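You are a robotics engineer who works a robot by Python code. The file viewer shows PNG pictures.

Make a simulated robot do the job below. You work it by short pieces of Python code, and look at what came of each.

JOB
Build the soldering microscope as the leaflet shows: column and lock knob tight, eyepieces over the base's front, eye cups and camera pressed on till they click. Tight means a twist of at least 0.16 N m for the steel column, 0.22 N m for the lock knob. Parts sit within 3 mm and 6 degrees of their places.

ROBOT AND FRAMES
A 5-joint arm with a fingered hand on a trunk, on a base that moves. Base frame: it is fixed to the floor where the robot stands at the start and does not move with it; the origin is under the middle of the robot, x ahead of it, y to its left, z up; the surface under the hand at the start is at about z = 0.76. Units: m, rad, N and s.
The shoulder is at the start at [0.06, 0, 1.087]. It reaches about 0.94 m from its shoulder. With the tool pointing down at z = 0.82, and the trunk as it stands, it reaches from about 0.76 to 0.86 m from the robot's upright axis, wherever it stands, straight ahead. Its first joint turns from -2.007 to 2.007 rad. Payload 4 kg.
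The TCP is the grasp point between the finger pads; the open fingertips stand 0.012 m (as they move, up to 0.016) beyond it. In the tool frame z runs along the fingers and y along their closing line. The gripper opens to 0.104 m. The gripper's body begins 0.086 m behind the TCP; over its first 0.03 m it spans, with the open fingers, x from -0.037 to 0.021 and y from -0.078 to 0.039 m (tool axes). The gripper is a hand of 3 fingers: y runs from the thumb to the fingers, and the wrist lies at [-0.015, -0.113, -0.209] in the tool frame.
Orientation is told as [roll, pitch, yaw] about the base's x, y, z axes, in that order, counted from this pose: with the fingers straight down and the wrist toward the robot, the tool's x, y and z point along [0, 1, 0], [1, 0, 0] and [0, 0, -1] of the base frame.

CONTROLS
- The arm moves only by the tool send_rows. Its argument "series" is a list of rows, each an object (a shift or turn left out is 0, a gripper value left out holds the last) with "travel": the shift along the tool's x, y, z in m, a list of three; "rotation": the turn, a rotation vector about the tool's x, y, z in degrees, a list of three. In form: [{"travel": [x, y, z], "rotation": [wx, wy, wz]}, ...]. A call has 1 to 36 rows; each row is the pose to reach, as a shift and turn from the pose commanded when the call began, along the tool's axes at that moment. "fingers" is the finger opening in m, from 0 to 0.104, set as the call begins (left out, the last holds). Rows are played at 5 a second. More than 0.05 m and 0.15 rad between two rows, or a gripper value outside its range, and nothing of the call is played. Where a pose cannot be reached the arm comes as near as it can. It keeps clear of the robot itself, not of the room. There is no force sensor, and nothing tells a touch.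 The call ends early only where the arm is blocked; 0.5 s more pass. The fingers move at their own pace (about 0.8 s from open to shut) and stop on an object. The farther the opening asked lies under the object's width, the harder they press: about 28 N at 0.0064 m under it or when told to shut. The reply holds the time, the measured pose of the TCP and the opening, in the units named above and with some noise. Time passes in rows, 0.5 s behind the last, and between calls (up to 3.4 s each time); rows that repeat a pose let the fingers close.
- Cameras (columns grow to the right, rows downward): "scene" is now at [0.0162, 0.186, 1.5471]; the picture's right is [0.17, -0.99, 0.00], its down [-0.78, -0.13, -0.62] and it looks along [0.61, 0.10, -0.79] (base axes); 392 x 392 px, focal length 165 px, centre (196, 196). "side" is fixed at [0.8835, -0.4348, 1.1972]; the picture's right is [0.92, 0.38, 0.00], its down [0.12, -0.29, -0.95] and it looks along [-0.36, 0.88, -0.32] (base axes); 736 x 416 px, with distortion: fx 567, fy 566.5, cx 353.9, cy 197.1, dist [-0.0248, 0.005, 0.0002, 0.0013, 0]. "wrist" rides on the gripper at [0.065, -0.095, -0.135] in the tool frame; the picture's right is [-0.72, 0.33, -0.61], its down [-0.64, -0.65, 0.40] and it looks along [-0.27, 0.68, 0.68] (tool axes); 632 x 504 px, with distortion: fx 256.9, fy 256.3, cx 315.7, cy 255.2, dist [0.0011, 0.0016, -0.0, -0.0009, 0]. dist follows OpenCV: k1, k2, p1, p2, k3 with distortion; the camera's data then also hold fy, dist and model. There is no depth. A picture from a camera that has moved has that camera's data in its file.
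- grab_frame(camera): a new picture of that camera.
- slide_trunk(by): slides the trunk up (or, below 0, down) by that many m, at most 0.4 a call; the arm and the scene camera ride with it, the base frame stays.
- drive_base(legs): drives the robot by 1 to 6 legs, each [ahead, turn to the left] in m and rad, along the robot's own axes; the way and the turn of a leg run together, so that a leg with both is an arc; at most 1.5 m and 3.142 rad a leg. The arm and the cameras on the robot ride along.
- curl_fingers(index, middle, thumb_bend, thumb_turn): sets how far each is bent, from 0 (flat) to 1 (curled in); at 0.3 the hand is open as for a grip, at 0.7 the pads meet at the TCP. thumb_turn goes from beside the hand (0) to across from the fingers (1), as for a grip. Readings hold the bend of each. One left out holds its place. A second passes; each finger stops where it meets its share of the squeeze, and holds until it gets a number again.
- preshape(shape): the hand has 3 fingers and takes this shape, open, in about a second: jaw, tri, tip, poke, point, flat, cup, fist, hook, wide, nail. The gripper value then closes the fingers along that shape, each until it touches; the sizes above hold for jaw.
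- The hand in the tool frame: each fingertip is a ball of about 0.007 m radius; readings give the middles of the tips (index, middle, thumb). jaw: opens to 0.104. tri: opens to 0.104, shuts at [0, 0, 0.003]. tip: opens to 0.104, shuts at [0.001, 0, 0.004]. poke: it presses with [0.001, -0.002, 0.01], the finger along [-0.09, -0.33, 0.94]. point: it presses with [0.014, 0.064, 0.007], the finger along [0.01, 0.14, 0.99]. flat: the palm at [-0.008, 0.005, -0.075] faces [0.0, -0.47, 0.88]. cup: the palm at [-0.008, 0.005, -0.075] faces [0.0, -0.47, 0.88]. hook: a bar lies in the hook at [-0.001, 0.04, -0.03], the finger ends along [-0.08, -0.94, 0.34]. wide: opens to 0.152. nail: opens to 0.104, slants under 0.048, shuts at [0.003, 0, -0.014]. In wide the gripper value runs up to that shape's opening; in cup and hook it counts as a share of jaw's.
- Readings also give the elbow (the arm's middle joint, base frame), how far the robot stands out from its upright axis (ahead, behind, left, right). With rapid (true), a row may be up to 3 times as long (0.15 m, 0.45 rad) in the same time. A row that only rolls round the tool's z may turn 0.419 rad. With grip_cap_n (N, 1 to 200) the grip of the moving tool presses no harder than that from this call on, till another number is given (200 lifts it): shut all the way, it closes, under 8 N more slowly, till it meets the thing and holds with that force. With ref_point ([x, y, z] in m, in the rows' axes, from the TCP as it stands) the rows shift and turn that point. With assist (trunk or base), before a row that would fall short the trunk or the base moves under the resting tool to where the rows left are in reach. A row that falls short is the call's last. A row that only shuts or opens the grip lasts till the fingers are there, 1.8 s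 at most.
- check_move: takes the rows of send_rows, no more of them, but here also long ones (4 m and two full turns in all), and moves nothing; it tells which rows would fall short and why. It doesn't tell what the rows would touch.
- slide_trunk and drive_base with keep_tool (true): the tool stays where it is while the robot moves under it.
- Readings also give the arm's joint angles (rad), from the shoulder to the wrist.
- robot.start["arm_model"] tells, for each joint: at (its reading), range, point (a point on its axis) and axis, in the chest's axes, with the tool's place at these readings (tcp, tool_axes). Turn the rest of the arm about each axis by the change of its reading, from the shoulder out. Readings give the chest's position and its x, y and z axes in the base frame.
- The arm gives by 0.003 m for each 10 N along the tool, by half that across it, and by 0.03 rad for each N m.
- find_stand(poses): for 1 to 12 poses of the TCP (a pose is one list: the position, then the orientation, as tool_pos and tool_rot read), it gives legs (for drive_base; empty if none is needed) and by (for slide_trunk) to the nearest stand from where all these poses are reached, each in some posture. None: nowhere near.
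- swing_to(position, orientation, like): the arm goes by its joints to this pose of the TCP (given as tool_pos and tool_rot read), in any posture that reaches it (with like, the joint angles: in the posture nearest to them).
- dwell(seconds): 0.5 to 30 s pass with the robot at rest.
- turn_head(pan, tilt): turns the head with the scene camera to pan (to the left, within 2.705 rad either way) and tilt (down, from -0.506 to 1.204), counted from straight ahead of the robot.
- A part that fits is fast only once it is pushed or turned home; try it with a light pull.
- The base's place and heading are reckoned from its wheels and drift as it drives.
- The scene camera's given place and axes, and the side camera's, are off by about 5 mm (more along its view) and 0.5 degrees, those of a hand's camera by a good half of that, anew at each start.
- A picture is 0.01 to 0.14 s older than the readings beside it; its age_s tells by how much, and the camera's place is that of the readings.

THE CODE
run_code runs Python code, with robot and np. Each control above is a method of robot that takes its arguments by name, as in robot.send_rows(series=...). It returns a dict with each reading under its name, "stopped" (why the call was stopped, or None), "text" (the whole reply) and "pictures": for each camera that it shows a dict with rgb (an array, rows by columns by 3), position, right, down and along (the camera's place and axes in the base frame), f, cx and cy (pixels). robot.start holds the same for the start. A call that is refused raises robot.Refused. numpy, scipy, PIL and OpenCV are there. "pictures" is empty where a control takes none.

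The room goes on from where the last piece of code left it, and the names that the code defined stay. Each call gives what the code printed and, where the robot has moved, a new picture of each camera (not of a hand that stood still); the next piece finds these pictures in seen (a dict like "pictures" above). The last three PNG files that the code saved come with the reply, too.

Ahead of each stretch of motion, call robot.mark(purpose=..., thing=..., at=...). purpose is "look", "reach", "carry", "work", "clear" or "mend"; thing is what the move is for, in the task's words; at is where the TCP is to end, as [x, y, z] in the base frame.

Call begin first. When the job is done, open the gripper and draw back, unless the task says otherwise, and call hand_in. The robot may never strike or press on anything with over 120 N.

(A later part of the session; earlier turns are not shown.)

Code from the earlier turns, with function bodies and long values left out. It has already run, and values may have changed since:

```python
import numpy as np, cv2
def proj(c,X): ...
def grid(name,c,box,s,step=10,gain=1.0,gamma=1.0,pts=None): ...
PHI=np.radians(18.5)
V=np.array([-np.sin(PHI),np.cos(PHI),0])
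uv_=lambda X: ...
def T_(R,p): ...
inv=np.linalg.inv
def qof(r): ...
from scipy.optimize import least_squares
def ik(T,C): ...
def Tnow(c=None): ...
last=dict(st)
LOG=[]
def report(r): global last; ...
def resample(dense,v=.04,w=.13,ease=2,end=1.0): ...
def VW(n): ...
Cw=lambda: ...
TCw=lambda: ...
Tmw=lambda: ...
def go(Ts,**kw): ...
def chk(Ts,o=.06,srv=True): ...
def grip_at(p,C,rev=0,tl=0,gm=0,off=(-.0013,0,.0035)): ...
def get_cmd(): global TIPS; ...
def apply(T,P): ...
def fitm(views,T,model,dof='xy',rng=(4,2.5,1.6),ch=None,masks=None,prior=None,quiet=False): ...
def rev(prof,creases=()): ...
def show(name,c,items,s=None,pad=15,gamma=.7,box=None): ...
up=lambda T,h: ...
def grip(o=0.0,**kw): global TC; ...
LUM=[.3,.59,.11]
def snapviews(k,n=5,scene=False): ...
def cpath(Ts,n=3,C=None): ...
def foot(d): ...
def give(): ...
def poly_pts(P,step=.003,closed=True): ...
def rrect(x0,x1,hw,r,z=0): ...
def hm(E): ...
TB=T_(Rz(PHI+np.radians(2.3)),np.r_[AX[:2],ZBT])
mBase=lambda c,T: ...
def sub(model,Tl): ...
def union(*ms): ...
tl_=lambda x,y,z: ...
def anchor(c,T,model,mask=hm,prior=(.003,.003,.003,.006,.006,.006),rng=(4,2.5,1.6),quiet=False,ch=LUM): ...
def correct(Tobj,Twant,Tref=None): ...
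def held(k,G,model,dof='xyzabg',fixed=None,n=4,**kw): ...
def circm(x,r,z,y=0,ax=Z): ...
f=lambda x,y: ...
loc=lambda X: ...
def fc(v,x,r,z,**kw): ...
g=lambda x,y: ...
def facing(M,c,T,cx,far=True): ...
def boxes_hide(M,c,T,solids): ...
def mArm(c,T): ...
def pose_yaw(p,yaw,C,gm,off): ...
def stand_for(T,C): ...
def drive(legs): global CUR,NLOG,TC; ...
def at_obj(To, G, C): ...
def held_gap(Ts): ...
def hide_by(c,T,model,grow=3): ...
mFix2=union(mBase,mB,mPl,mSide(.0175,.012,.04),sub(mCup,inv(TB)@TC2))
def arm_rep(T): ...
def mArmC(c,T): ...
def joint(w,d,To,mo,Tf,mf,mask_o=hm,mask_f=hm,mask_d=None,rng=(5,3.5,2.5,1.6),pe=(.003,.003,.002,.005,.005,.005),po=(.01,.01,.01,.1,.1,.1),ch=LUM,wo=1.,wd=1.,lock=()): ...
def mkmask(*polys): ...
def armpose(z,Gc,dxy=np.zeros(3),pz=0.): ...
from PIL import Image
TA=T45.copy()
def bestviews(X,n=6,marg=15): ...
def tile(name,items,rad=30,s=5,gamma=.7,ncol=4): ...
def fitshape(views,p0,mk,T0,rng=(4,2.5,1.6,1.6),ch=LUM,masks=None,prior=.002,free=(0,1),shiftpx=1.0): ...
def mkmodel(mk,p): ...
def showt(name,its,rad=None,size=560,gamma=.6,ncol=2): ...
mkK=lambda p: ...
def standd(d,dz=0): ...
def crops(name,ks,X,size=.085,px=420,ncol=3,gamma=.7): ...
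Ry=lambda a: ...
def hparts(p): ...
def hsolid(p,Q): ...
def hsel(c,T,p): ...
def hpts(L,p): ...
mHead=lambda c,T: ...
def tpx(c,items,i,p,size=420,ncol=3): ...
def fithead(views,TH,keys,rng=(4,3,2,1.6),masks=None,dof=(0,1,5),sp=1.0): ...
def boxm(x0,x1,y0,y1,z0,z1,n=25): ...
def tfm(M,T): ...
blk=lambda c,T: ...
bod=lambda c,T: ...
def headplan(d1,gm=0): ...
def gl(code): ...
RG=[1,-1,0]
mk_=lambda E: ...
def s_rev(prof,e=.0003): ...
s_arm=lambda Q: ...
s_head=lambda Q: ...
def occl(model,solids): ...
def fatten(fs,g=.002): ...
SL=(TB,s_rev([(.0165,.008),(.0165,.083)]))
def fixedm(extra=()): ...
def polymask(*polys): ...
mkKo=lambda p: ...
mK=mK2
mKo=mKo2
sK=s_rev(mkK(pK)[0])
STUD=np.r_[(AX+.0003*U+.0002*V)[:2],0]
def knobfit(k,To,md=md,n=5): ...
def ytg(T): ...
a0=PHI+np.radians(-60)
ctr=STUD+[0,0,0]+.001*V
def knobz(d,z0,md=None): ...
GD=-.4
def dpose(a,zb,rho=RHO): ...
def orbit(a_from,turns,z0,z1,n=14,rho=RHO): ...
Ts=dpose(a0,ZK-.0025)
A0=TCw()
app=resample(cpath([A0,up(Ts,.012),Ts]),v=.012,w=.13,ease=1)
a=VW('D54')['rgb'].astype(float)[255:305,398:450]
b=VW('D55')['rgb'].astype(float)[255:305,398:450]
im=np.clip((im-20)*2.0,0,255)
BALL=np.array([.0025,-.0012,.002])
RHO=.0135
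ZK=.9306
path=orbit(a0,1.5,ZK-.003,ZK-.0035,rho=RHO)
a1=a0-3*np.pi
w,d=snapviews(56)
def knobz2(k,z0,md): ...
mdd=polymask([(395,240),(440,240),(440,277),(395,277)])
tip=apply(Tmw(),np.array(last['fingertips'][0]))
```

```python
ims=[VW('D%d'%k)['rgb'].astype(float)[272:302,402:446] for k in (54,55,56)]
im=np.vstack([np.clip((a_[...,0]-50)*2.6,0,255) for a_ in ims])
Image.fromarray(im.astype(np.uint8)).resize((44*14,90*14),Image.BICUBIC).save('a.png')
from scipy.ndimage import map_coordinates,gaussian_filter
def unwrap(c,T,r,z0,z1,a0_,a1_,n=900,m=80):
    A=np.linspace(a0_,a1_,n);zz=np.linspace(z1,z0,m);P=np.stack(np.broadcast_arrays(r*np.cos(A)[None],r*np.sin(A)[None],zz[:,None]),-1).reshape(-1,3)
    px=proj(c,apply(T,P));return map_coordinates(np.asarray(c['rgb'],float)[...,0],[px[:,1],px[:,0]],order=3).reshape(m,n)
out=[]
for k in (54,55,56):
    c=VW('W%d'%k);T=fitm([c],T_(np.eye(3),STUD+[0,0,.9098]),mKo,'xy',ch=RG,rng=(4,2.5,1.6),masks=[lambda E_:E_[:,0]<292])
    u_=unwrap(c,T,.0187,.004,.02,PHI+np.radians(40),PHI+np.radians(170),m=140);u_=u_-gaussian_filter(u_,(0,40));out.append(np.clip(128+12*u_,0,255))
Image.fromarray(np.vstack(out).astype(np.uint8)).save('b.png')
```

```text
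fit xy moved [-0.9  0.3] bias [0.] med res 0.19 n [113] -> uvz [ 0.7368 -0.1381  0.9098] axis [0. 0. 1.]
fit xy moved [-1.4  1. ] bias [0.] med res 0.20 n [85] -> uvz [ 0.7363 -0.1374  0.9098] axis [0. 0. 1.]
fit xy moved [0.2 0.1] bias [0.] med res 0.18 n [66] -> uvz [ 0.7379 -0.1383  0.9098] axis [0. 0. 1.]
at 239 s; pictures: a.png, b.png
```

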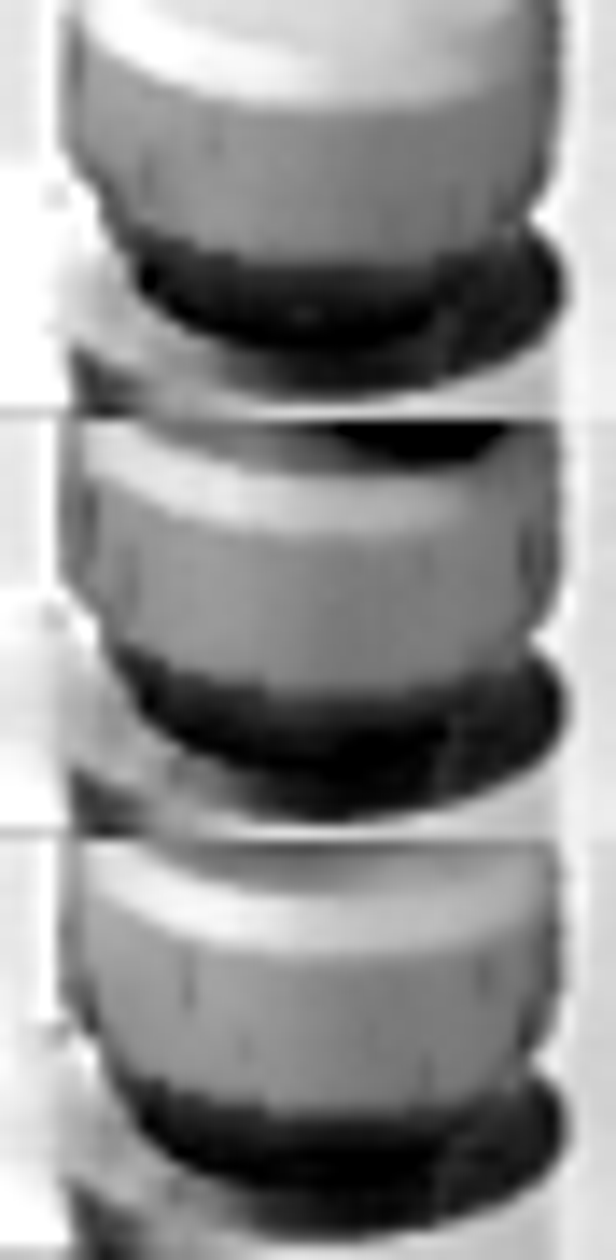

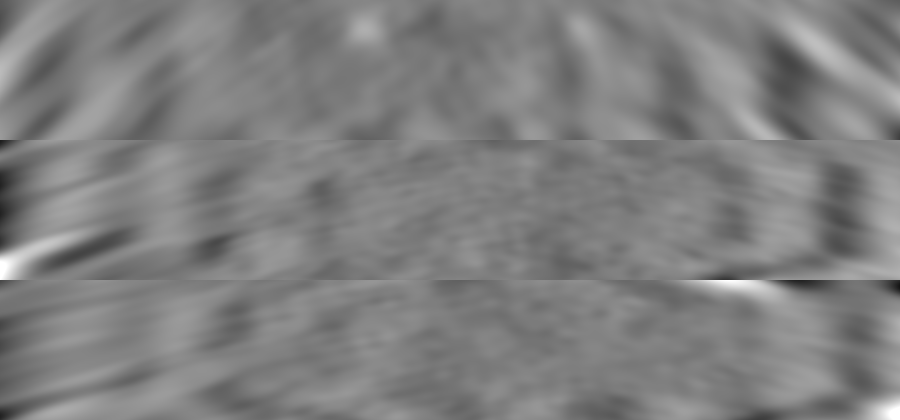

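```python
d=VW('D56');Tm=Tmw()
def ontool(c,px,x):
    s=least_squares(lambda yz:proj(c,apply(Tm,np.r_[x,yz])[None]).reshape(-1)-px,[0,0]);return np.round(np.r_[x,s.x],4)
for nm,px,x in (('thumb IP',(393.5,238),-.002),('thumb 2',(400.5,236),-.016),('mid PIP',(419.5,233),-.018),('idx DIP',(418,248.5),-.005),('ball',(422.5,262.5),.001)):
    print(nm,ontool(d,np.array(px),x))
SP=np.array([[.005,-.027,-.031],[-.009,-.005,-.047],[-.011,.012,-.030],[-.011,.030,-.022]])
T56=fitm([d],TB,occl(mFix2,[(TA,fatten(s_arm)),SL]),'xyc',ch=LUM)
print(np.round(uv_(TB[:3,3]),4))
```

```text
thumb IP [-0.002  -0.023  -0.0262]
thumb 2 [-0.016   0.0024 -0.0292]
mid PIP [-0.018   0.0319 -0.0293]
idx DIP [-0.005   0.0115 -0.0112]
ball [0.001  0.0066 0.0057]
fit xyc moved [ 0.2 -0.3 -4. ] bias [0.] med res 0.20 n [325] -> uvz [ 0.7376 -0.1389  0.7768] axis [0. 0. 1.]
[ 0.7374 -0.1386  0.7768]
at 239 s; pictures: none, as the robot has not moved
```

```python
BALL=np.array([.002,.0012,.003]);GD=-.3
YAZ=PHI+np.radians(-42.5)
def rimr(a,ry=.0229,rx=.0243): return 1/np.hypot(np.cos(a-YAZ)/ry,np.sin(a-YAZ)/rx)
def rpose(a,zc,r): return dpose(a,zc-.007,r)
def roll(a_from,turns,z0,z1,n=16):
    N=int(round(turns*n));return [rpose(a_from-2*np.pi*turns*(i+1)/N,z0+(z1-z0)*(i+1)/N,rimr(a_from-2*np.pi*turns*(i+1)/N)) for i in range(N)]
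zc=.9235
ent=[rpose(a1,.9405,.015),rpose(a1-.15,.941,.026),rpose(a1-.3,.934,.031),rpose(a1-.45,zc+.001,.030),rpose(a1-.7,zc,.026)]
a2=a1-.7;path=ent+roll(a2,1.125,zc,zc-.0012);a2-=2*np.pi*1.125
chk(path,0.)
robot.mark(purpose='work',thing='lock knob',at=path[-1][:3,3].tolist())
go(path);give()
w,d=snapviews(57)
tip=apply(Tmw(),np.array(last['fingertips'][0]));print('tip vs axis',np.round(1000*uv_(tip-STUD),1),'cmd',np.round(1000*uv_(apply(TCw(),BALL)-STUD),1))
mdd=polymask([(425,240),(470,240),(470,280),(425,280)])
print(knobz2(57,.9085,mdd))
grid('a.png',d,(385,225,470,320),9,10,gamma=.7)
```

```text
rows 23 leaflet 0.217 wall 0.088 oop 0.0000 limit 0.38 q4min 1.72
every row is in reach
t 243.6 stopped None | meas uvz [ 0.7499 -0.1603  0.9238] rpy [  0.  -17.  -42.4] open 0.0 bend [0.68, 0.93, 1.0, 1.0] q [ 1.499  1.028  1.78  -0.609 -0.002] chest [0.1505, 0.2762, 1.2711]
   cmd uvz [ 0.7501 -0.1587  0.9248] rpy [ -0.  -17.2 -42.3] | cmd-want mm 0.2 mrad 0.4 | meas-cmd uvz mm [-0.2 -1.6 -1. ] rot mrad [ 2.7  2.7 -0.4]
   world uvz [ 0.7546 -0.1255  0.9238] rpy [  0. -17. -40.]
   give: joints mrad [ 2.  0.  2.  1. -1.] rot [ 2.7  2.7 -0.4] tips [[0.0012, 0.0039, 0.0043], [-0.0088, -0.0045, -0.047], [0.006, -0.0031, -0.0409]]
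tip vs axis [ 21.5  10.6 920.8] cmd [ 19.8  14.7 922.3]
[np.float64(910.36), np.float64(909.33)]
at 244 s; pictures: scene, wrist, side, a.png
```

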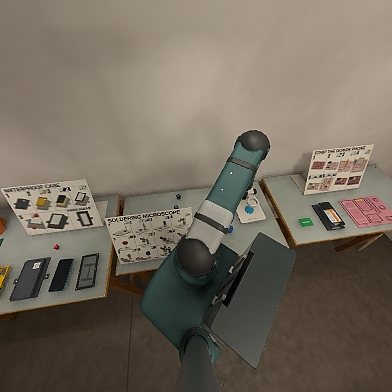

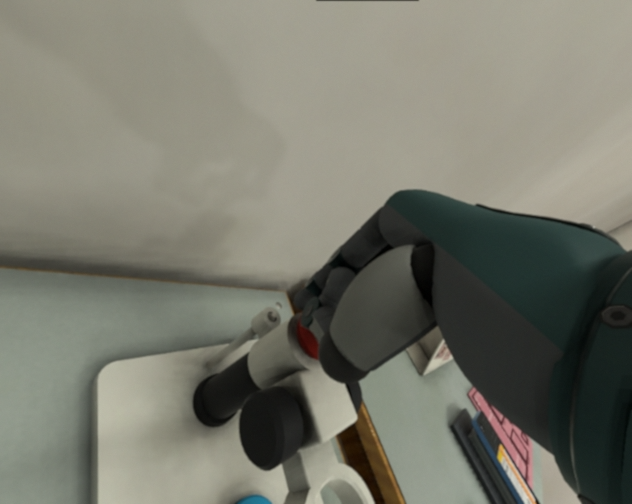

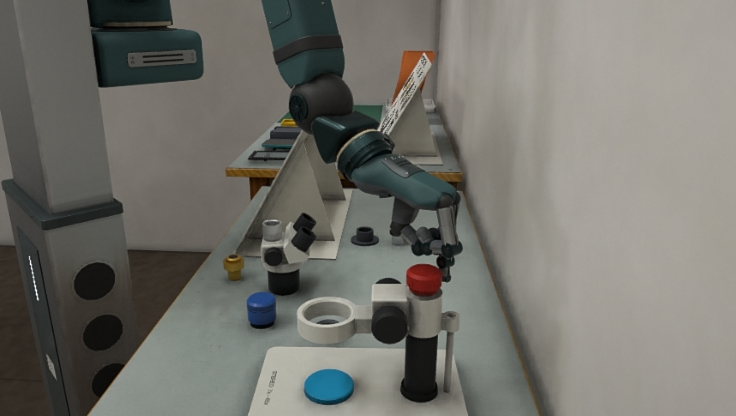

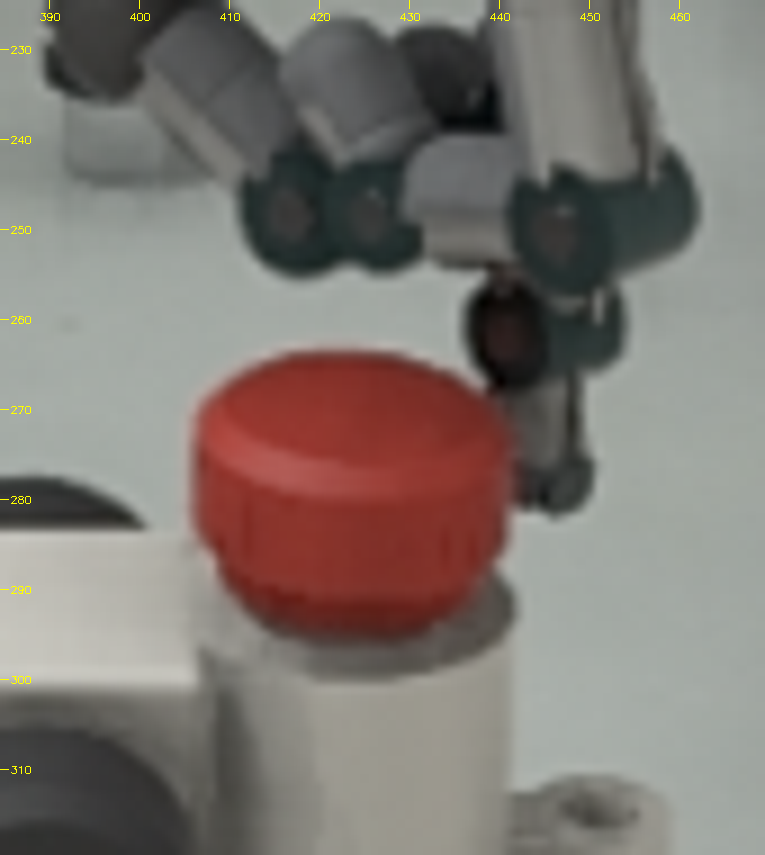

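```python
To=T_(np.eye(3),STUD+[0,0,.9093]);mF=fixedm([(To,fatten(sK))])
hmP=mkmask([(285,290),(330,250),(385,195),(632,200),(632,504),(540,504),(420,345),(350,390),(315,375),(295,330)])
cw,E=anchor(w,TB,mF,mask=hmP,prior=(.003,.003,.002,.004,.004,.004),rng=(4,2.5,1.6))
tip=apply(E@Tmw(),np.array(last['fingertips'][0]));print('tip vs axis',np.round(1000*uv_(tip-STUD),1))
for k in (47,54,56,57): T=fitm([VW('D%d'%k)],TB,occl(mFix2,[(TA,fatten(s_arm)),SL]),'xyc',ch=LUM)
show('a.png',d,[(T_(np.eye(3),tip),rev([(.007*np.sin(t_),-.007*np.cos(t_)) for t_ in np.linspace(.2,2.9,9)])),(To,mK)],box=(400,245,465,305),s=14)
```

```text
fit xyzabc moved [-0.3 -2.4 -1.  21.  -6.3  0.5] bias [0.] med res 0.32 n [265] -> uvz [ 0.7785 -0.1257  0.9455] axis [-0.006 -0.021  1.   ]
tip vs axis [ 21.6  12.5 921.9]
fit xyc moved [ 0.2 -0.4 -4. ] bias [0.] med res 0.21 n [326] -> uvz [ 0.7376 -0.139   0.7768] axis [0. 0. 1.]
fit xyc moved [ 0.2 -0.3 -4.2] bias [0.] med res 0.21 n [326] -> uvz [ 0.7376 -0.1389  0.7768] axis [0. 0. 1.]
fit xyc moved [ 0.2 -0.3 -4. ] bias [0.] med res 0.20 n [325] -> uvz [ 0.7376 -0.1389  0.7768] axis [0. 0. 1.]
fit xyc moved [ 0.2 -0.4 -4.2] bias [0.] med res 0.21 n [326] -> uvz [ 0.7376 -0.139   0.7768] axis [0. 0. 1.]
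a.png box (400, 245, 465, 305) s 14
at 244 s; pictures: a.png
```

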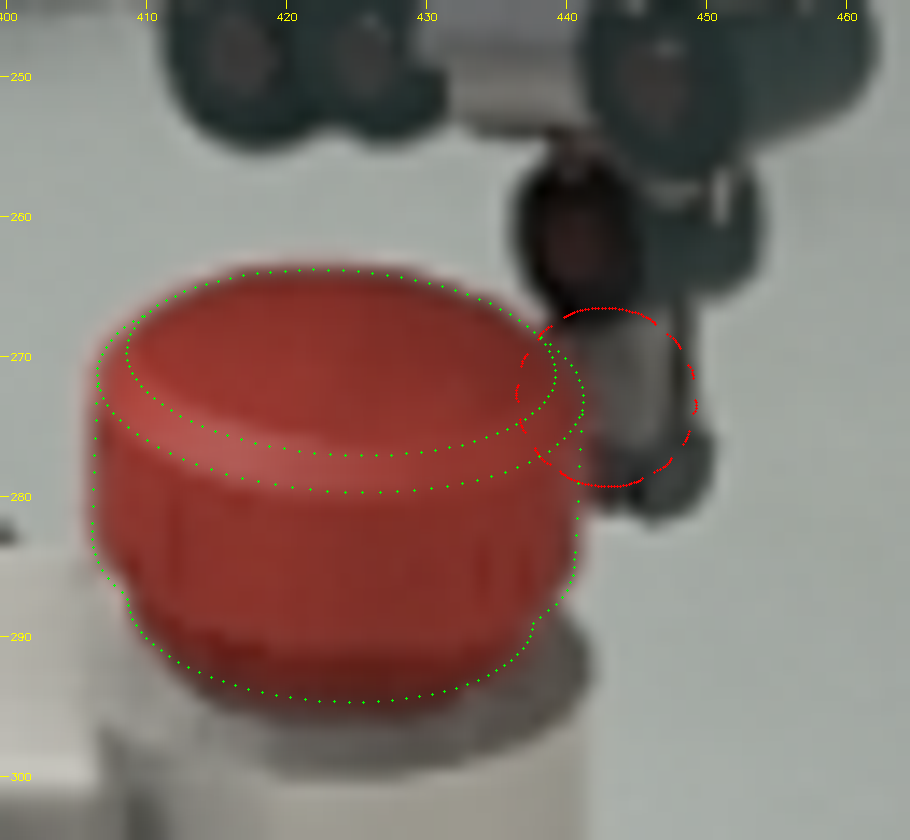

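```python
BALL=np.array([.002,.0025,.003])
def rimr(a,ry=.0195,rx=.0213): return 1/np.hypot(np.cos(a-YAZ)/ry,np.sin(a-YAZ)/rx)
zc=.9235
path=roll(a2,1.,zc,zc-.0012);a2-=2*np.pi*1.
robot.mark(purpose='work',thing='lock knob',at=path[-1][:3,3].tolist())
go(path);give()
w,d=snapviews(58)
tip=apply(Tmw(),np.array(last['fingertips'][0]));print('tip vs axis',np.round(1000*uv_(tip-STUD),1),'cmd',np.round(1000*uv_(apply(TCw(),BALL)-STUD),1))
print(knobz2(58,.908,mdd))
T=fitm([d],TB,occl(mFix2,[(TA,fatten(s_arm)),SL]),'xyc',ch=LUM)
grid('a.png',d,(385,225,470,320),9,10,gamma=.7)
```

```text
t 247.3 stopped None | meas uvz [ 0.7467 -0.1577  0.9233] rpy [  0.2 -17.2 -42.6] open 0.0 bend [0.72, 0.93, 1.0, 1.0] q [ 1.499  1.026  1.792 -0.623  0.003] chest [0.1499, 0.2779, 1.2702]
   cmd uvz [ 0.7468 -0.1592  0.9244] rpy [  0.  -17.2 -42.6] | cmd-want mm 0.2 mrad 0.4 | meas-cmd uvz mm [-0.1  1.5 -1.1] rot mrad [ 1.  -2.6  1.6]
   world uvz [ 0.7512 -0.123   0.9233] rpy [  0.2 -17.2 -40.3]
   give: joints mrad [-2. -0.  6. -7.  3.] rot [ 1.  -2.6  1.6] tips [[0.0026, -0.0032, 0.002], [-0.0088, -0.0045, -0.047], [0.0051, -0.0044, -0.0406]]
tip vs axis [ 13.3  19.  920.4] cmd [ 17.4  13.3 922.2]
[np.float64(910.36), np.float64(908.52)]
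fit xyc moved [ 0.2 -0.3 -4. ] bias [0.] med res 0.20 n [326] -> uvz [ 0.7376 -0.1389  0.7768] axis [0. 0. 1.]
at 247 s; pictures: scene, wrist, side, a.png
```

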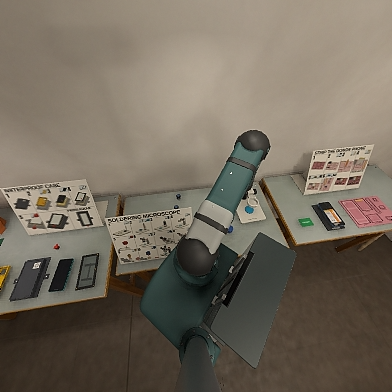

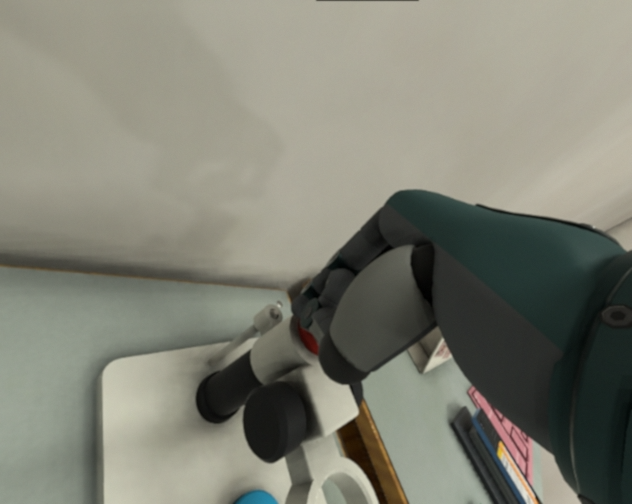

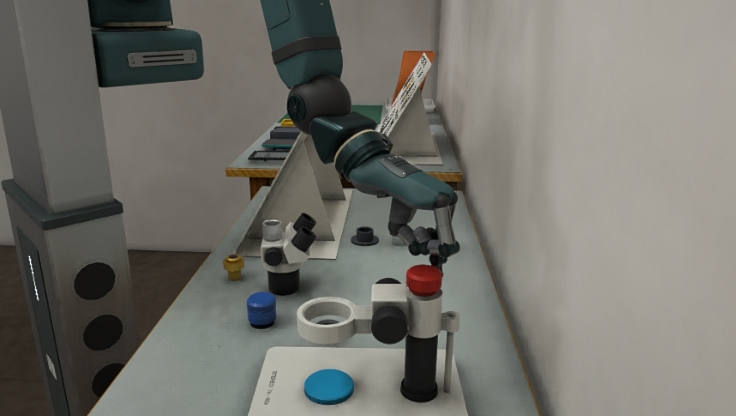

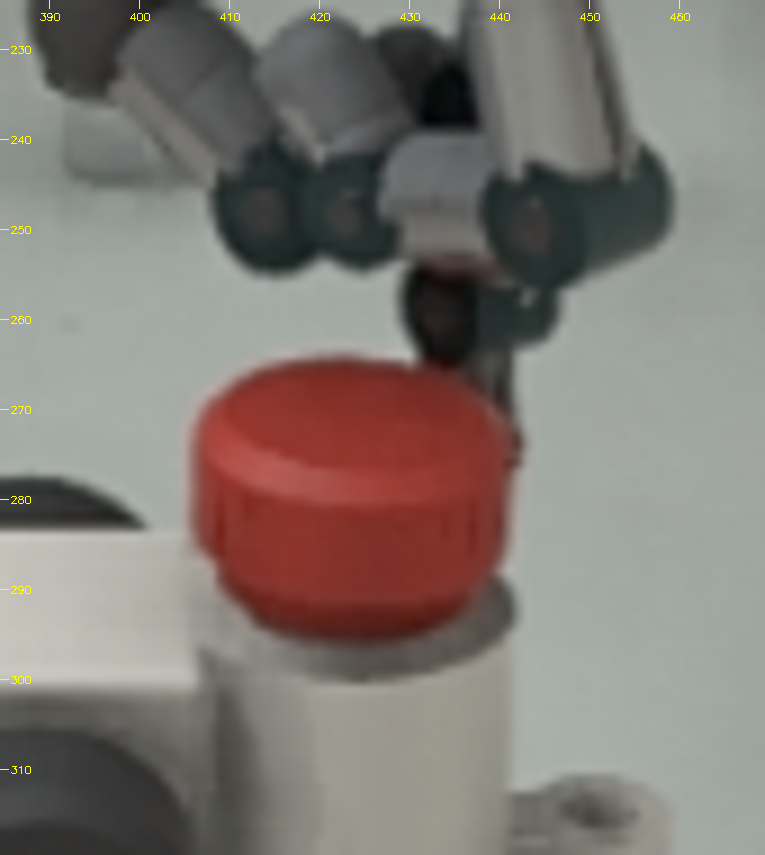

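```python
ks=(50,54,57,58)
ims=[np.clip((VW('D%d'%k)['rgb'].astype(float)[(y0_:=262 if k==50 else 278):y0_+26,400:446])*1.5,0,255) for k in ks]
Image.fromarray(np.vstack(ims).astype(np.uint8)).resize((46*13,104*13),Image.BICUBIC).save('a.png')
for k in (54,56,57,58):
    g_=VW('D%d'%k)['rgb'].astype(float)[286:303,422:428].mean(1);print(k,np.round(g_[:,1]).astype(int).tolist())
print('arm top front edge',proj(d,np.array([np.r_[(STUD-.0211*V)[:2],.9046]])),[ (r_,np.round(proj(d,np.array([np.r_[(STUD-r_*V)[:2],.9046]])),1)) for r_ in (.016,.014,.0126)])
```

```text
54 [24, 25, 25, 26, 23, 13, 14, 17, 27, 33, 38, 50, 55, 59, 84, 128, 126]
56 [25, 25, 25, 26, 28, 20, 12, 14, 16, 29, 38, 52, 55, 59, 82, 129, 127]
57 [25, 24, 24, 25, 26, 20, 14, 15, 16, 22, 36, 56, 58, 59, 84, 129, 127]
58 [24, 24, 24, 25, 25, 26, 18, 14, 14, 15, 30, 48, 53, 53, 71, 130, 127]
arm top front edge [423.8029 301.0751] [(0.016, array([423.6, 298.7])), (0.014, array([423.5, 297.8])), (0.0126, array([423.4, 297.2]))]
at 247 s; pictures: a.png
```

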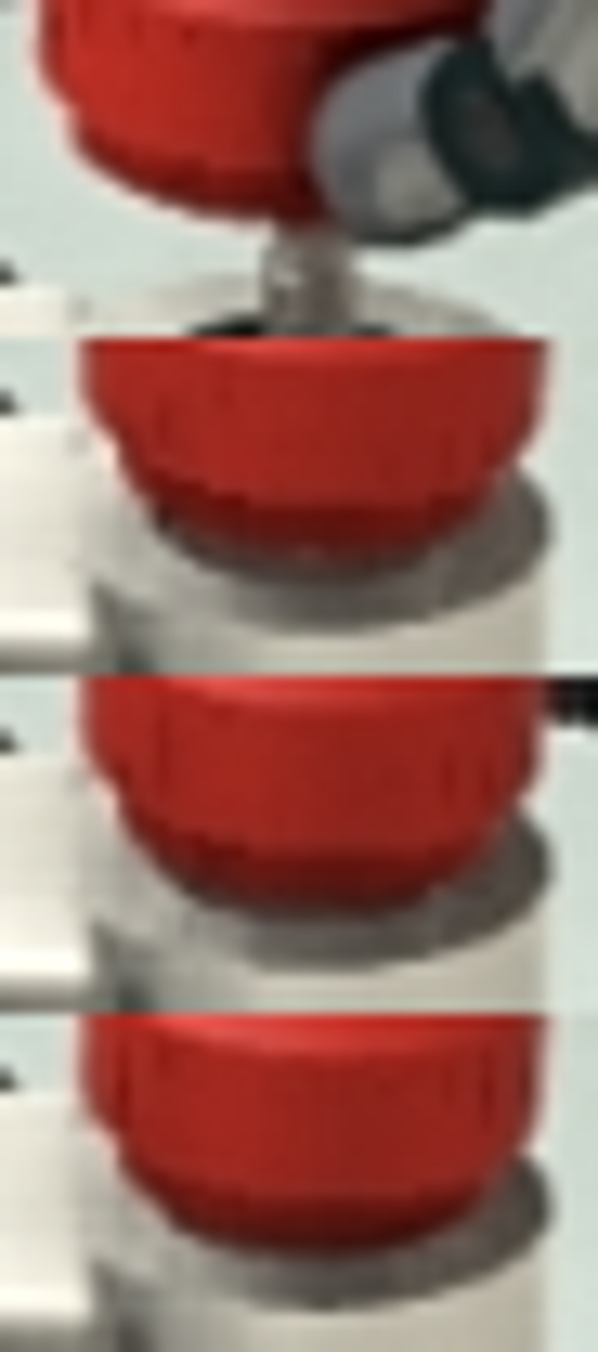

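```python
zc=.9225
path=roll(a2,2.25,zc,zc-.0018);a2-=2*np.pi*2.25
robot.mark(purpose='work',thing='lock knob',at=path[-1][:3,3].tolist())
go(path);give()
w,d=snapviews(59)
tip=apply(Tmw(),np.array(last['fingertips'][0]));print('tip vs axis',np.round(1000*uv_(tip-STUD),1),'cmd',np.round(1000*uv_(apply(TCw(),BALL)-STUD),1))
mdd=polymask([(422,240),(470,240),(470,305),(422,305)])
print(knobz2(59,.9067,mdd),knobz2(58,.9085,mdd))
T=fitm([d],TB,occl(mFix2,[(TA,fatten(s_arm)),SL]),'xyc',ch=LUM)
grid('a.png',d,(385,225,470,320),9,10,gamma=.7)
```

```text
t 255.0 stopped None | meas uvz [ 0.7395 -0.1893  0.9246] rpy [ -0.1 -17.2 -44.8] open 0.0 bend [0.66, 0.93, 1.0, 1.0] q [ 1.541  1.042  1.737 -0.583 -0.002] chest [0.1503, 0.2765, 1.2717]
   cmd uvz [ 0.7394 -0.1872  0.923 ] rpy [ -0.  -17.2 -44.9] | cmd-want mm 0.2 mrad 0.1 | meas-cmd uvz mm [ 0.1 -2.1  1.6] rot mrad [-1.6  0.5  1.1]
   world uvz [ 0.7453 -0.1549  0.9246] rpy [ -0.1 -17.2 -42.5]
   give: joints mrad [ 0. -5.  5.  0. -2.] rot [-1.6  0.5  1.1] tips [[0.0001, 0.007, 0.0041], [-0.0088, -0.0045, -0.047], [0.0062, -0.0029, -0.0408]]
tip vs axis [ 13.5 -21.8 922.8] cmd [ 11.2 -15.2 920.9]
[np.float64(910.5), np.float64(906.72)] [np.float64(910.5), np.float64(908.53)]
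fit xyc moved [ 0.2 -0.3 -4.1] bias [0.] med res 0.21 n [326] -> uvz [ 0.7376 -0.1389  0.7768] axis [0. 0. 1.]
at 255 s; pictures: scene, wrist, side, a.png
```

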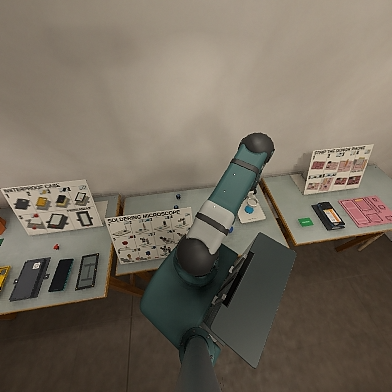

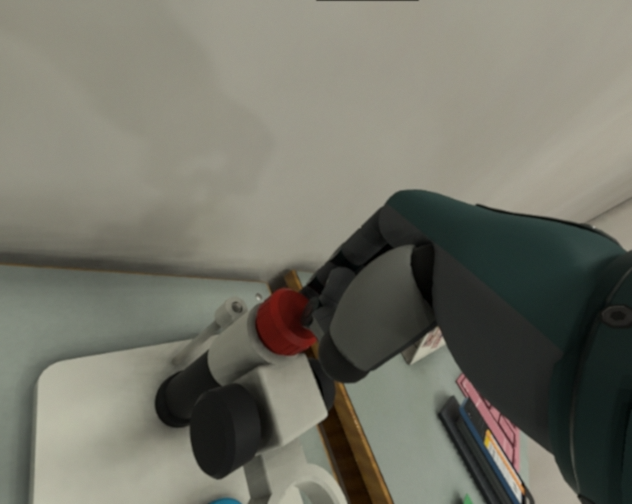

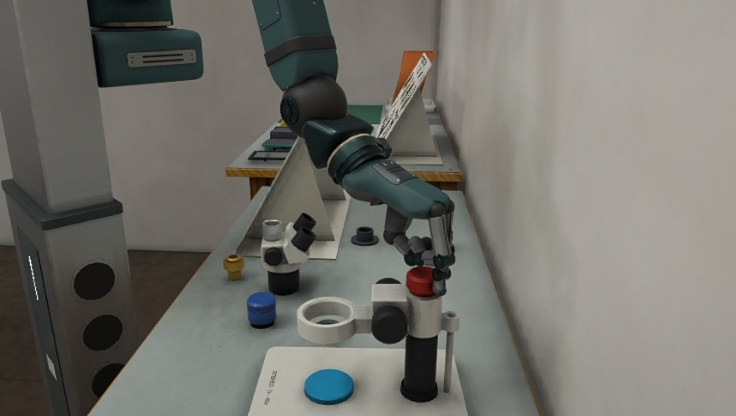

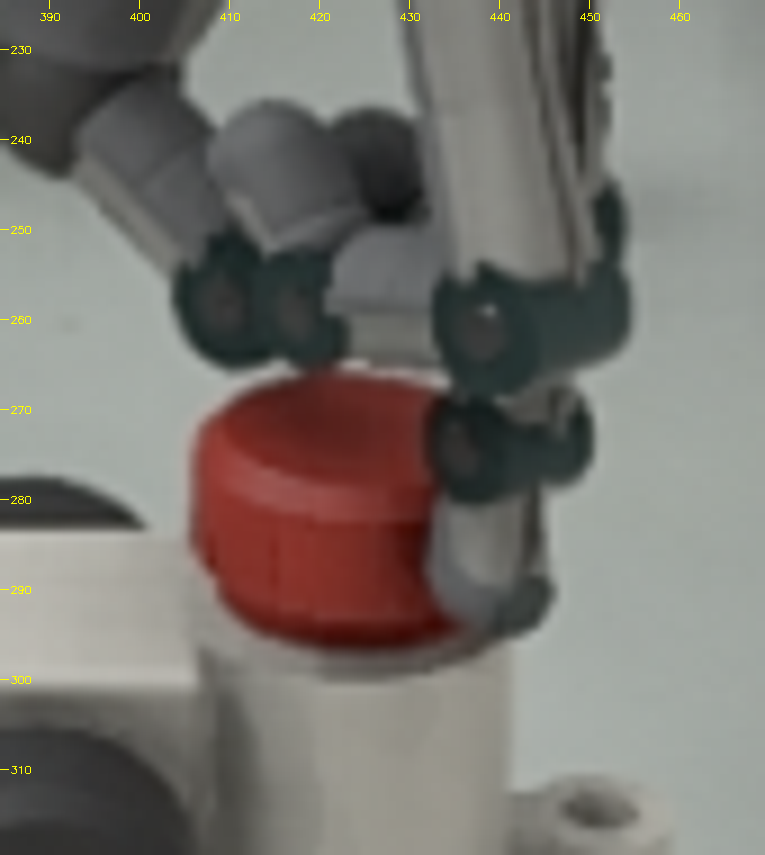

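```python
zc=.9205
path=roll(a2,2.,zc,zc-.0014);a2-=2*np.pi*2.
robot.mark(purpose='work',thing='lock knob',at=path[-1][:3,3].tolist())
go(path);give()
w,d=snapviews(60)
tip=apply(Tmw(),np.array(last['fingertips'][0]));print('tip vs axis',np.round(1000*uv_(tip-STUD),1),'cmd',np.round(1000*uv_(apply(TCw(),BALL)-STUD),1))
print(knobz2(60,.9055,mdd))
for k in (58,59,60):
    g_=VW('D%d'%k)['rgb'].astype(float)[288:303,420:426].mean(1);print(k,np.round(g_[:,1]).astype(int).tolist())
grid('a.png',d,(385,225,470,320),9,10,gamma=.7)
```

```text
t 262.1 stopped None | meas uvz [ 0.7384 -0.1887  0.9214] rpy [ -0.1 -17.  -44.9] open 0.0 bend [0.67, 0.93, 1.0, 1.0] q [ 1.541  1.051  1.731 -0.585 -0.002] chest [0.1506, 0.2766, 1.2717]
   cmd uvz [ 0.7395 -0.187   0.9211] rpy [  0.  -17.2 -44.9] | cmd-want mm 0.2 mrad 0.2 | meas-cmd uvz mm [-1.2 -1.7  0.3] rot mrad [1.3 2.8 0.1]
   world uvz [ 0.7441 -0.1543  0.9214] rpy [ -0.1 -17.  -42.5]
   give: joints mrad [ 1. -1.  1.  1. -2.] rot [1.3 2.8 0.1] tips [[0.0018, 0.0058, 0.0041], [-0.0088, -0.0045, -0.047], [0.0062, -0.0029, -0.0408]]
tip vs axis [ 12.6 -19.1 919.2] cmd [ 11.3 -14.9 919. ]
[np.float64(910.5), np.float64(905.26)]
58 [25, 25, 25, 27, 18, 14, 14, 16, 34, 55, 59, 59, 76, 131, 129]
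59 [22, 22, 22, 22, 23, 26, 11, 5, 8, 36, 63, 65, 84, 126, 124]
60 [22, 22, 21, 21, 22, 23, 26, 7, 3, 6, 34, 71, 80, 116, 126]
at 262 s; pictures: scene, wrist, side, a.png
```

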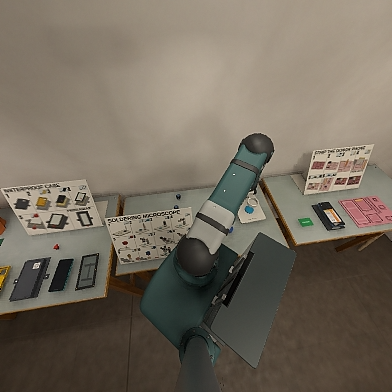

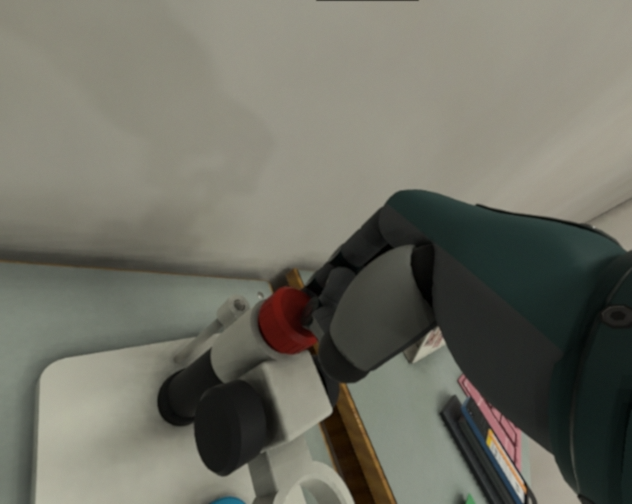

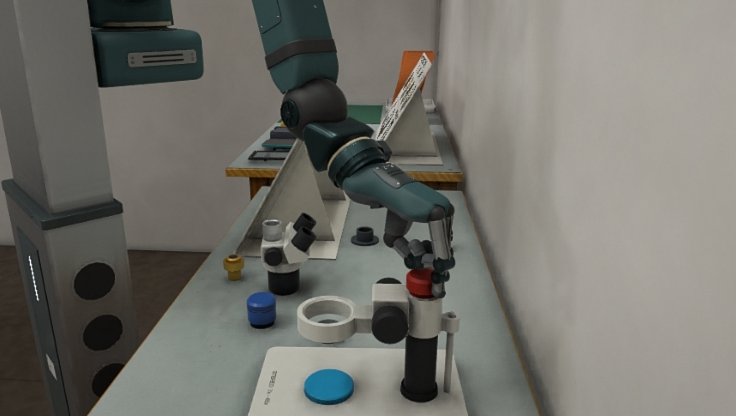

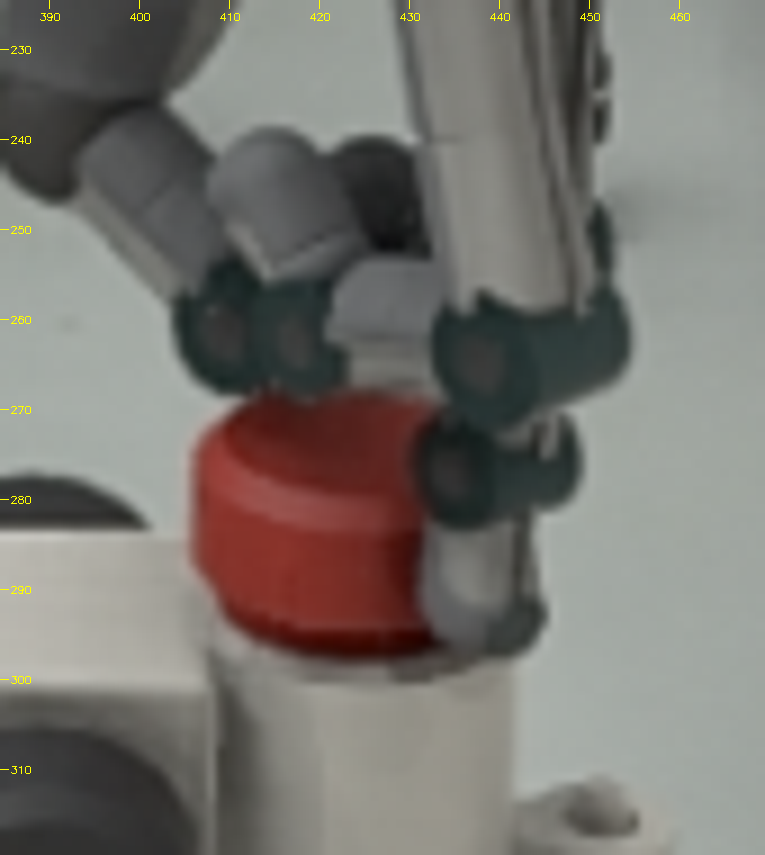

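```python
mdA=polymask([(400,240),(470,240),(470,302),(400,302)])
for k in (47,54,59,60):
    T=fitm([VW('D%d'%k)],TA,mArmC,'c',ch=LUM,masks=[mdA],rng=(5,4,2.5,1.6),quiet=True);T=fitm([VW('D%d'%k)],T,mArmC,'xzbc',ch=LUM,masks=[mdA],rng=(2.5,1.6));arm_rep(T)
a=VW('D59')['rgb'].astype(float)[265:375,285:475];b=VW('D60')['rgb'].astype(float)[265:375,285:475]
Image.fromarray(np.clip(np.vstack([a,b])*1.3,0,255).astype(np.uint8)).resize((190*6,220*6),Image.BICUBIC).save('a.png')
```

```text
fit xzbc moved [  0.7   0.5 -16.4 -19.8] bias [0.] med res 0.12 n [210] -> uvz [ 0.738  -0.1383  0.8602] axis [-0.015  0.007  1.   ]
bore vs axis [  0.6   0.3 -42.9] yaw 181.9 eye vs rod [  0.1  -0.1 -18.5]
fit xzbc moved [  0.7   0.5 -17.  -20.8] bias [0.] med res 0.14 n [212] -> uvz [ 0.738  -0.1383  0.8601] axis [-0.015  0.007  1.   ]
bore vs axis [  0.6   0.3 -43. ] yaw 181.7 eye vs rod [  0.1  -0.2 -18.5]
fit xzbc moved [  0.8   0.5 -15.5 -18.3] bias [0.] med res 0.14 n [208] -> uvz [ 0.738  -0.1383  0.8602] axis [-0.014  0.007  1.   ]
bore vs axis [  0.6   0.3 -42.9] yaw 182.0 eye vs rod [  0.1  -0.1 -18.6]
fit xzbc moved [ 0.6 -0.1  3.2  4.8] bias [0.] med res 0.16 n [204] -> uvz [ 0.7378 -0.1383  0.8595] axis [0.005 0.007 1.   ]
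bore vs axis [  0.4   0.3 -43.6] yaw 181.9 eye vs rod [ -0.1  -0.1 -19.8]
at 262 s; pictures: a.png
```

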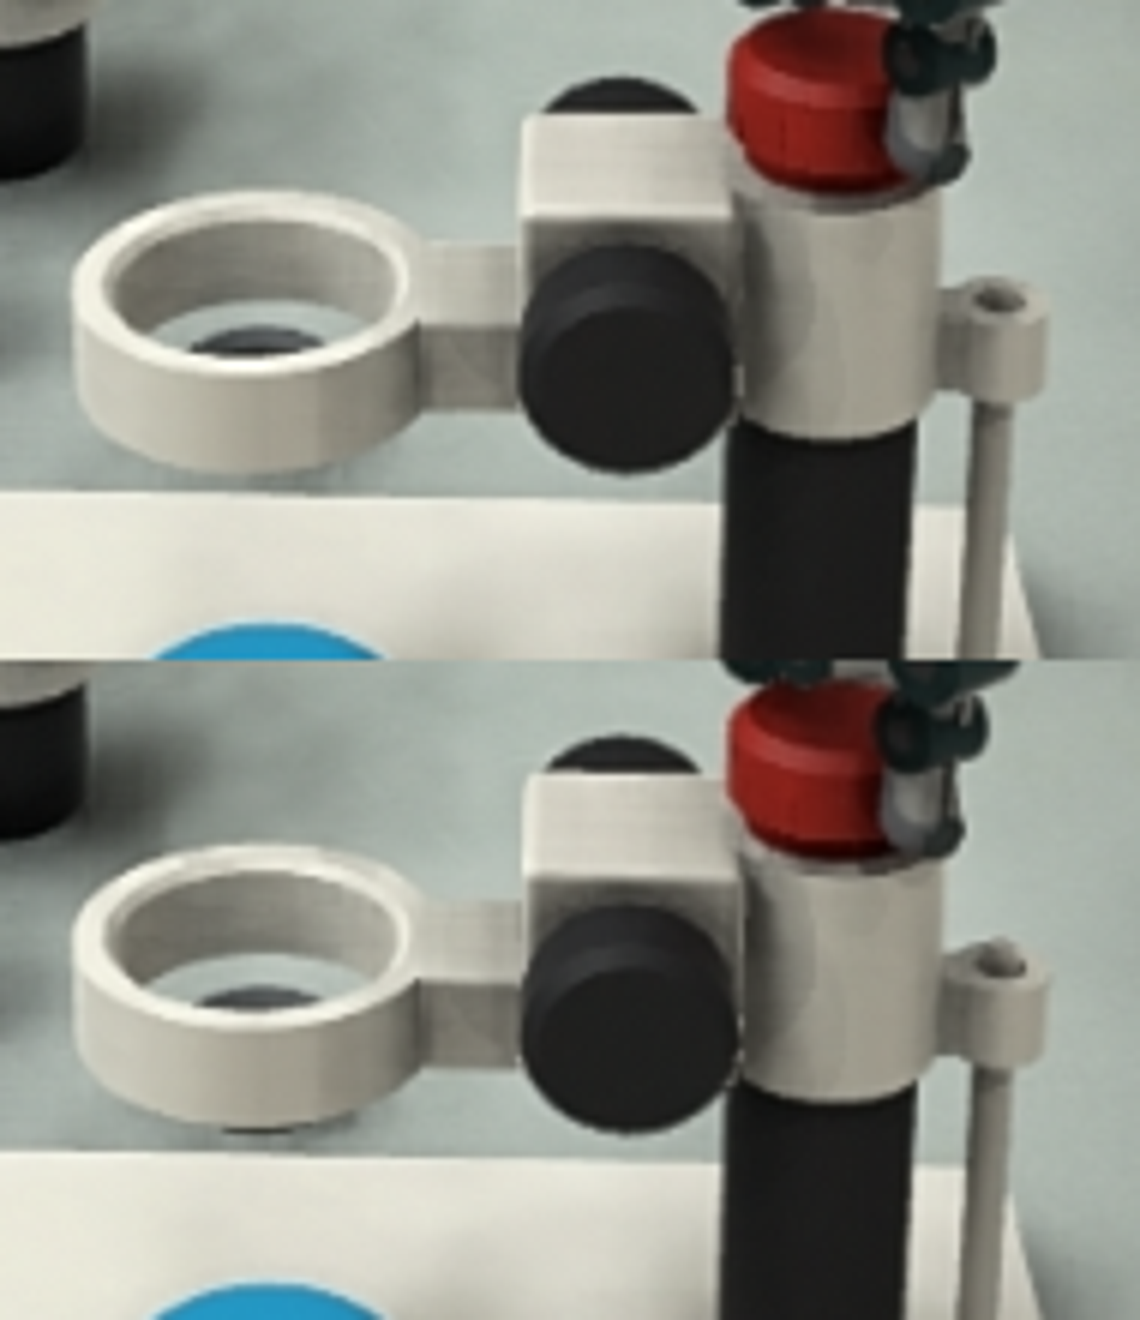

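```python
PGK=np.array([-.002,-.0005,.0035]);ZG=.918
kp=lambda t,z=ZG:grip_at(np.r_[(STUD+.0012*V)[:2],z],Cw(),0,t,0,off=PGK)
A0=TCw();Th=kp(-.15,.949)
out=rpose(a2-.15,zc+.003,.031);out2=rpose(a2-.25,.94,.031)
path=resample(cpath([A0,out,out2,Th]),v=.015,w=.13,ease=1);chk(path,0.)
robot.mark(purpose='reach',thing='lock knob',at=kp(-.3)[:3,3].tolist())
go(path)
r=robot.preshape(shape='jaw');report(r);TC=get_cmd()
path=resample(cpath([TCw(),kp(-.3,.935),kp(-.3)]),v=.012,w=.13,ease=1);chk(path,.06)
go(path,fingers=.056)
print('knob in tool',np.round(apply(inv(Tmw()),np.r_[STUD[:2],ZG]),4))
w,d=snapviews(61)
print(knobz2(61,.9055,mdd))
grid('a.png',d,(375,225,480,320),9,10,gamma=.7)
```

```text
rows 6 leaflet 0.267 wall 0.084 oop 0.0000 limit 0.40 q4min 1.66
every row is in reach
t 263.7 stopped None | meas uvz [ 0.7328 -0.1714  0.9533] rpy [ -8.5  -0.1 -32.1] open 0.0 bend [0.71, 0.93, 1.0, 1.0] q [ 1.513  0.929  1.658 -0.108 -0.246] chest [0.1504, 0.2766, 1.2717]
   cmd uvz [ 0.7344 -0.1695  0.9522] rpy [ -8.6  -0.  -32. ] | cmd-want mm 0.1 mrad 0.3 | meas-cmd uvz mm [-1.6 -1.9  1.1] rot mrad [ 0.5 -1.5 -0.7]
   world uvz [ 0.7379 -0.1373  0.9533] rpy [ -8.5  -0.1 -29.8]
t 264.6 stopped None | meas uvz [ 0.7327 -0.1717  0.953 ] rpy [ -8.6  -0.1 -32.1] open 0.0941 bend [0.32, 0.36, 0.34, 0.98] q [ 1.513  0.93   1.658 -0.108 -0.246] chest [0.1504, 0.2766, 1.2717]
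rows 5 leaflet 0.253 wall 0.075 oop 0.0000 limit 0.45 q4min 1.66
every row is in reach
t 266.2 stopped None | meas uvz [ 0.7332 -0.1709  0.921 ] rpy [-17.2  -0.1 -21.1] open 0.0552 bend [0.49, 0.49, 0.49, 1.0] q [ 1.499  1.     1.66  -0.225 -0.476] chest [0.1504, 0.2766, 1.2717]
   cmd uvz [ 0.734  -0.1687  0.9207] rpy [-17.2  -0.  -21. ] | cmd-want mm 0.2 mrad 0.4 | meas-cmd uvz mm [-0.8 -2.3  0.3] rot mrad [-0.1 -1.1 -1.2]
   world uvz [ 0.7383 -0.1368  0.921 ] rpy [-17.2  -0.1 -18.8]
knob in tool [-0.0007 -0.      0.0033]
[np.float64(910.5), np.float64(905.39)]
at 266 s; pictures: scene, wrist, side, a.png
```

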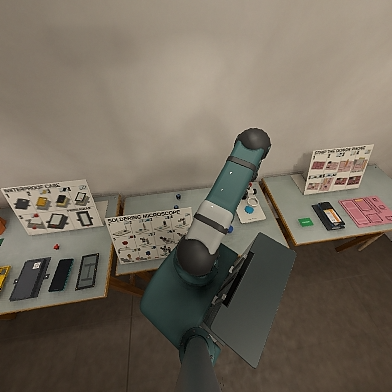

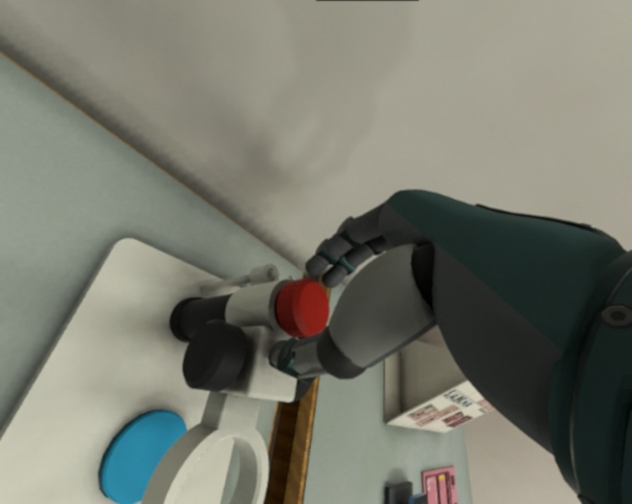

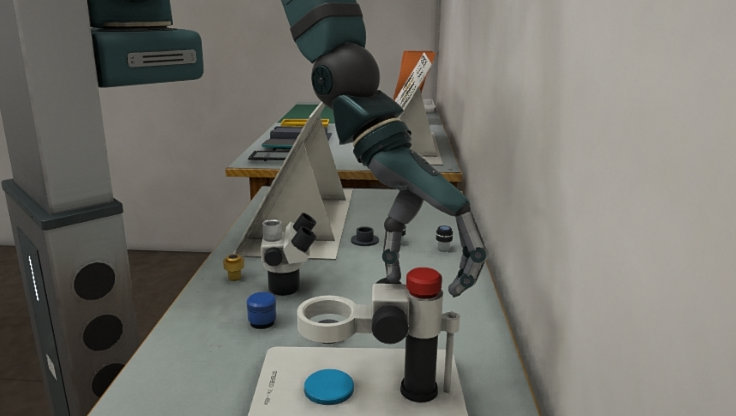

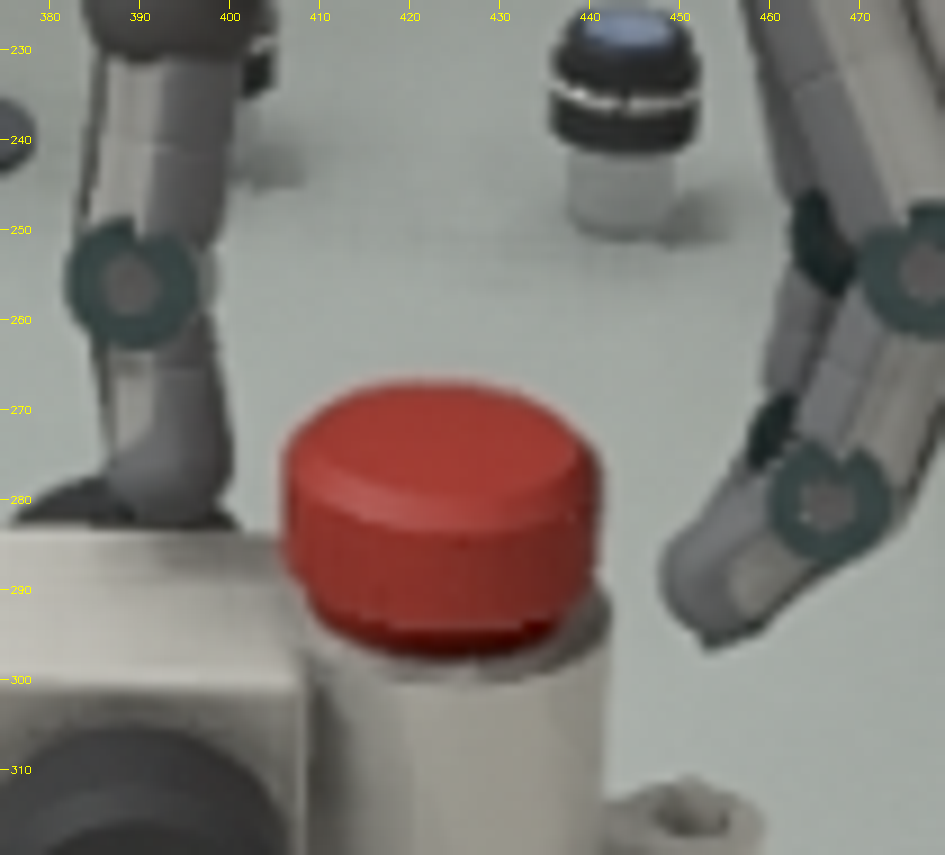

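```python
robot.mark(purpose='work',thing='lock knob',at=kp(.3)[:3,3].tolist())
grip(0.0,grip_cap_n=28);give()
def stroke(t0,t1,w_=.11): return resample([kp(t) for t in np.linspace(t0,t1,30)],v=.02,w=w_,ease=1)
path=stroke(-.3,.3);print(len(path),np.degrees(ytg(path[-1])[0]-ytg(TCw())[0]))
go(path);give();TL=Tnow();qL=qof(last)
w,d=snapviews(62)
T=fitm([d],TB,occl(mFix2,[(TA,fatten(s_arm)),SL]),'xyc',ch=LUM)
T=fitm([d],TA,mArmC,'xzbc',ch=LUM,masks=[mdA],rng=(4,2.5,1.6));arm_rep(T)
grid('a.png',d,(375,225,480,320),9,10,gamma=.7)
grid('b.png',w,(220,240,380,380),6,10,gamma=.6)
```

```text
t 267.7 stopped None | meas uvz [ 0.7335 -0.1711  0.9211] rpy [-17.2  -0.1 -21.1] open 0.0303 bend [0.59, 0.6, 0.56, 1.0] q [ 1.499  1.     1.66  -0.223 -0.476] chest [0.1505, 0.2766, 1.2717]
   tips [[0.0058, 0.0207, 0.0042], [-0.0115, 0.0197, 0.0043], [0.0002, -0.025, 0.0032]]
   give: joints mrad [ 2. -2.  3. -2. -1.] rot [-0.2 -1.6 -1.3] tips [[0.0058, 0.0207, 0.0042], [-0.0115, 0.0197, 0.0043], [0.0002, -0.025, 0.0032]]
11 -45.97557840863337
t 270.3 stopped None | meas uvz [ 0.732  -0.1723  0.9222] rpy [ 17.   -0.3 -66.6] open 0.026 bend [0.6, 0.61, 0.58, 1.0] q [ 1.553  1.004  1.693 -0.26   0.464] chest [0.1505, 0.2762, 1.2717]
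   cmd uvz [ 0.7336 -0.1713  0.9221] rpy [ 17.2   0.  -67. ] | cmd-want mm 0.2 mrad 0.2 | meas-cmd uvz mm [-1.5 -1.   0.1] rot mrad [-7.1  1.   7.1]
   world uvz [ 0.7372 -0.1382  0.9222] rpy [ 17.   -0.3 -64.2]
   give: joints mrad [  0.  -2.   5.  -5. -11.] rot [-7.1  1.   7.1] tips [[0.0063, 0.0199, 0.0044], [-0.0122, 0.0198, 0.0037], [-0.0026, -0.0243, 0.0019]]
fit xyc moved [ 0.2 -0.3 -4.1] bias [0.] med res 0.20 n [326] -> uvz [ 0.7376 -0.1389  0.7768] axis [0. 0. 1.]
fit xzbc moved [ 0.6 -0.   3.4 -2.5] bias [0.] med res 0.16 n [204] -> uvz [ 0.7379 -0.1383  0.8596] axis [0.005 0.007 1.   ]
bore vs axis [  0.5   0.3 -43.5] yaw 181.6 eye vs rod [ -0.   -0.3 -19.7]
at 270 s; pictures: scene, wrist, side, a.png, b.png
```

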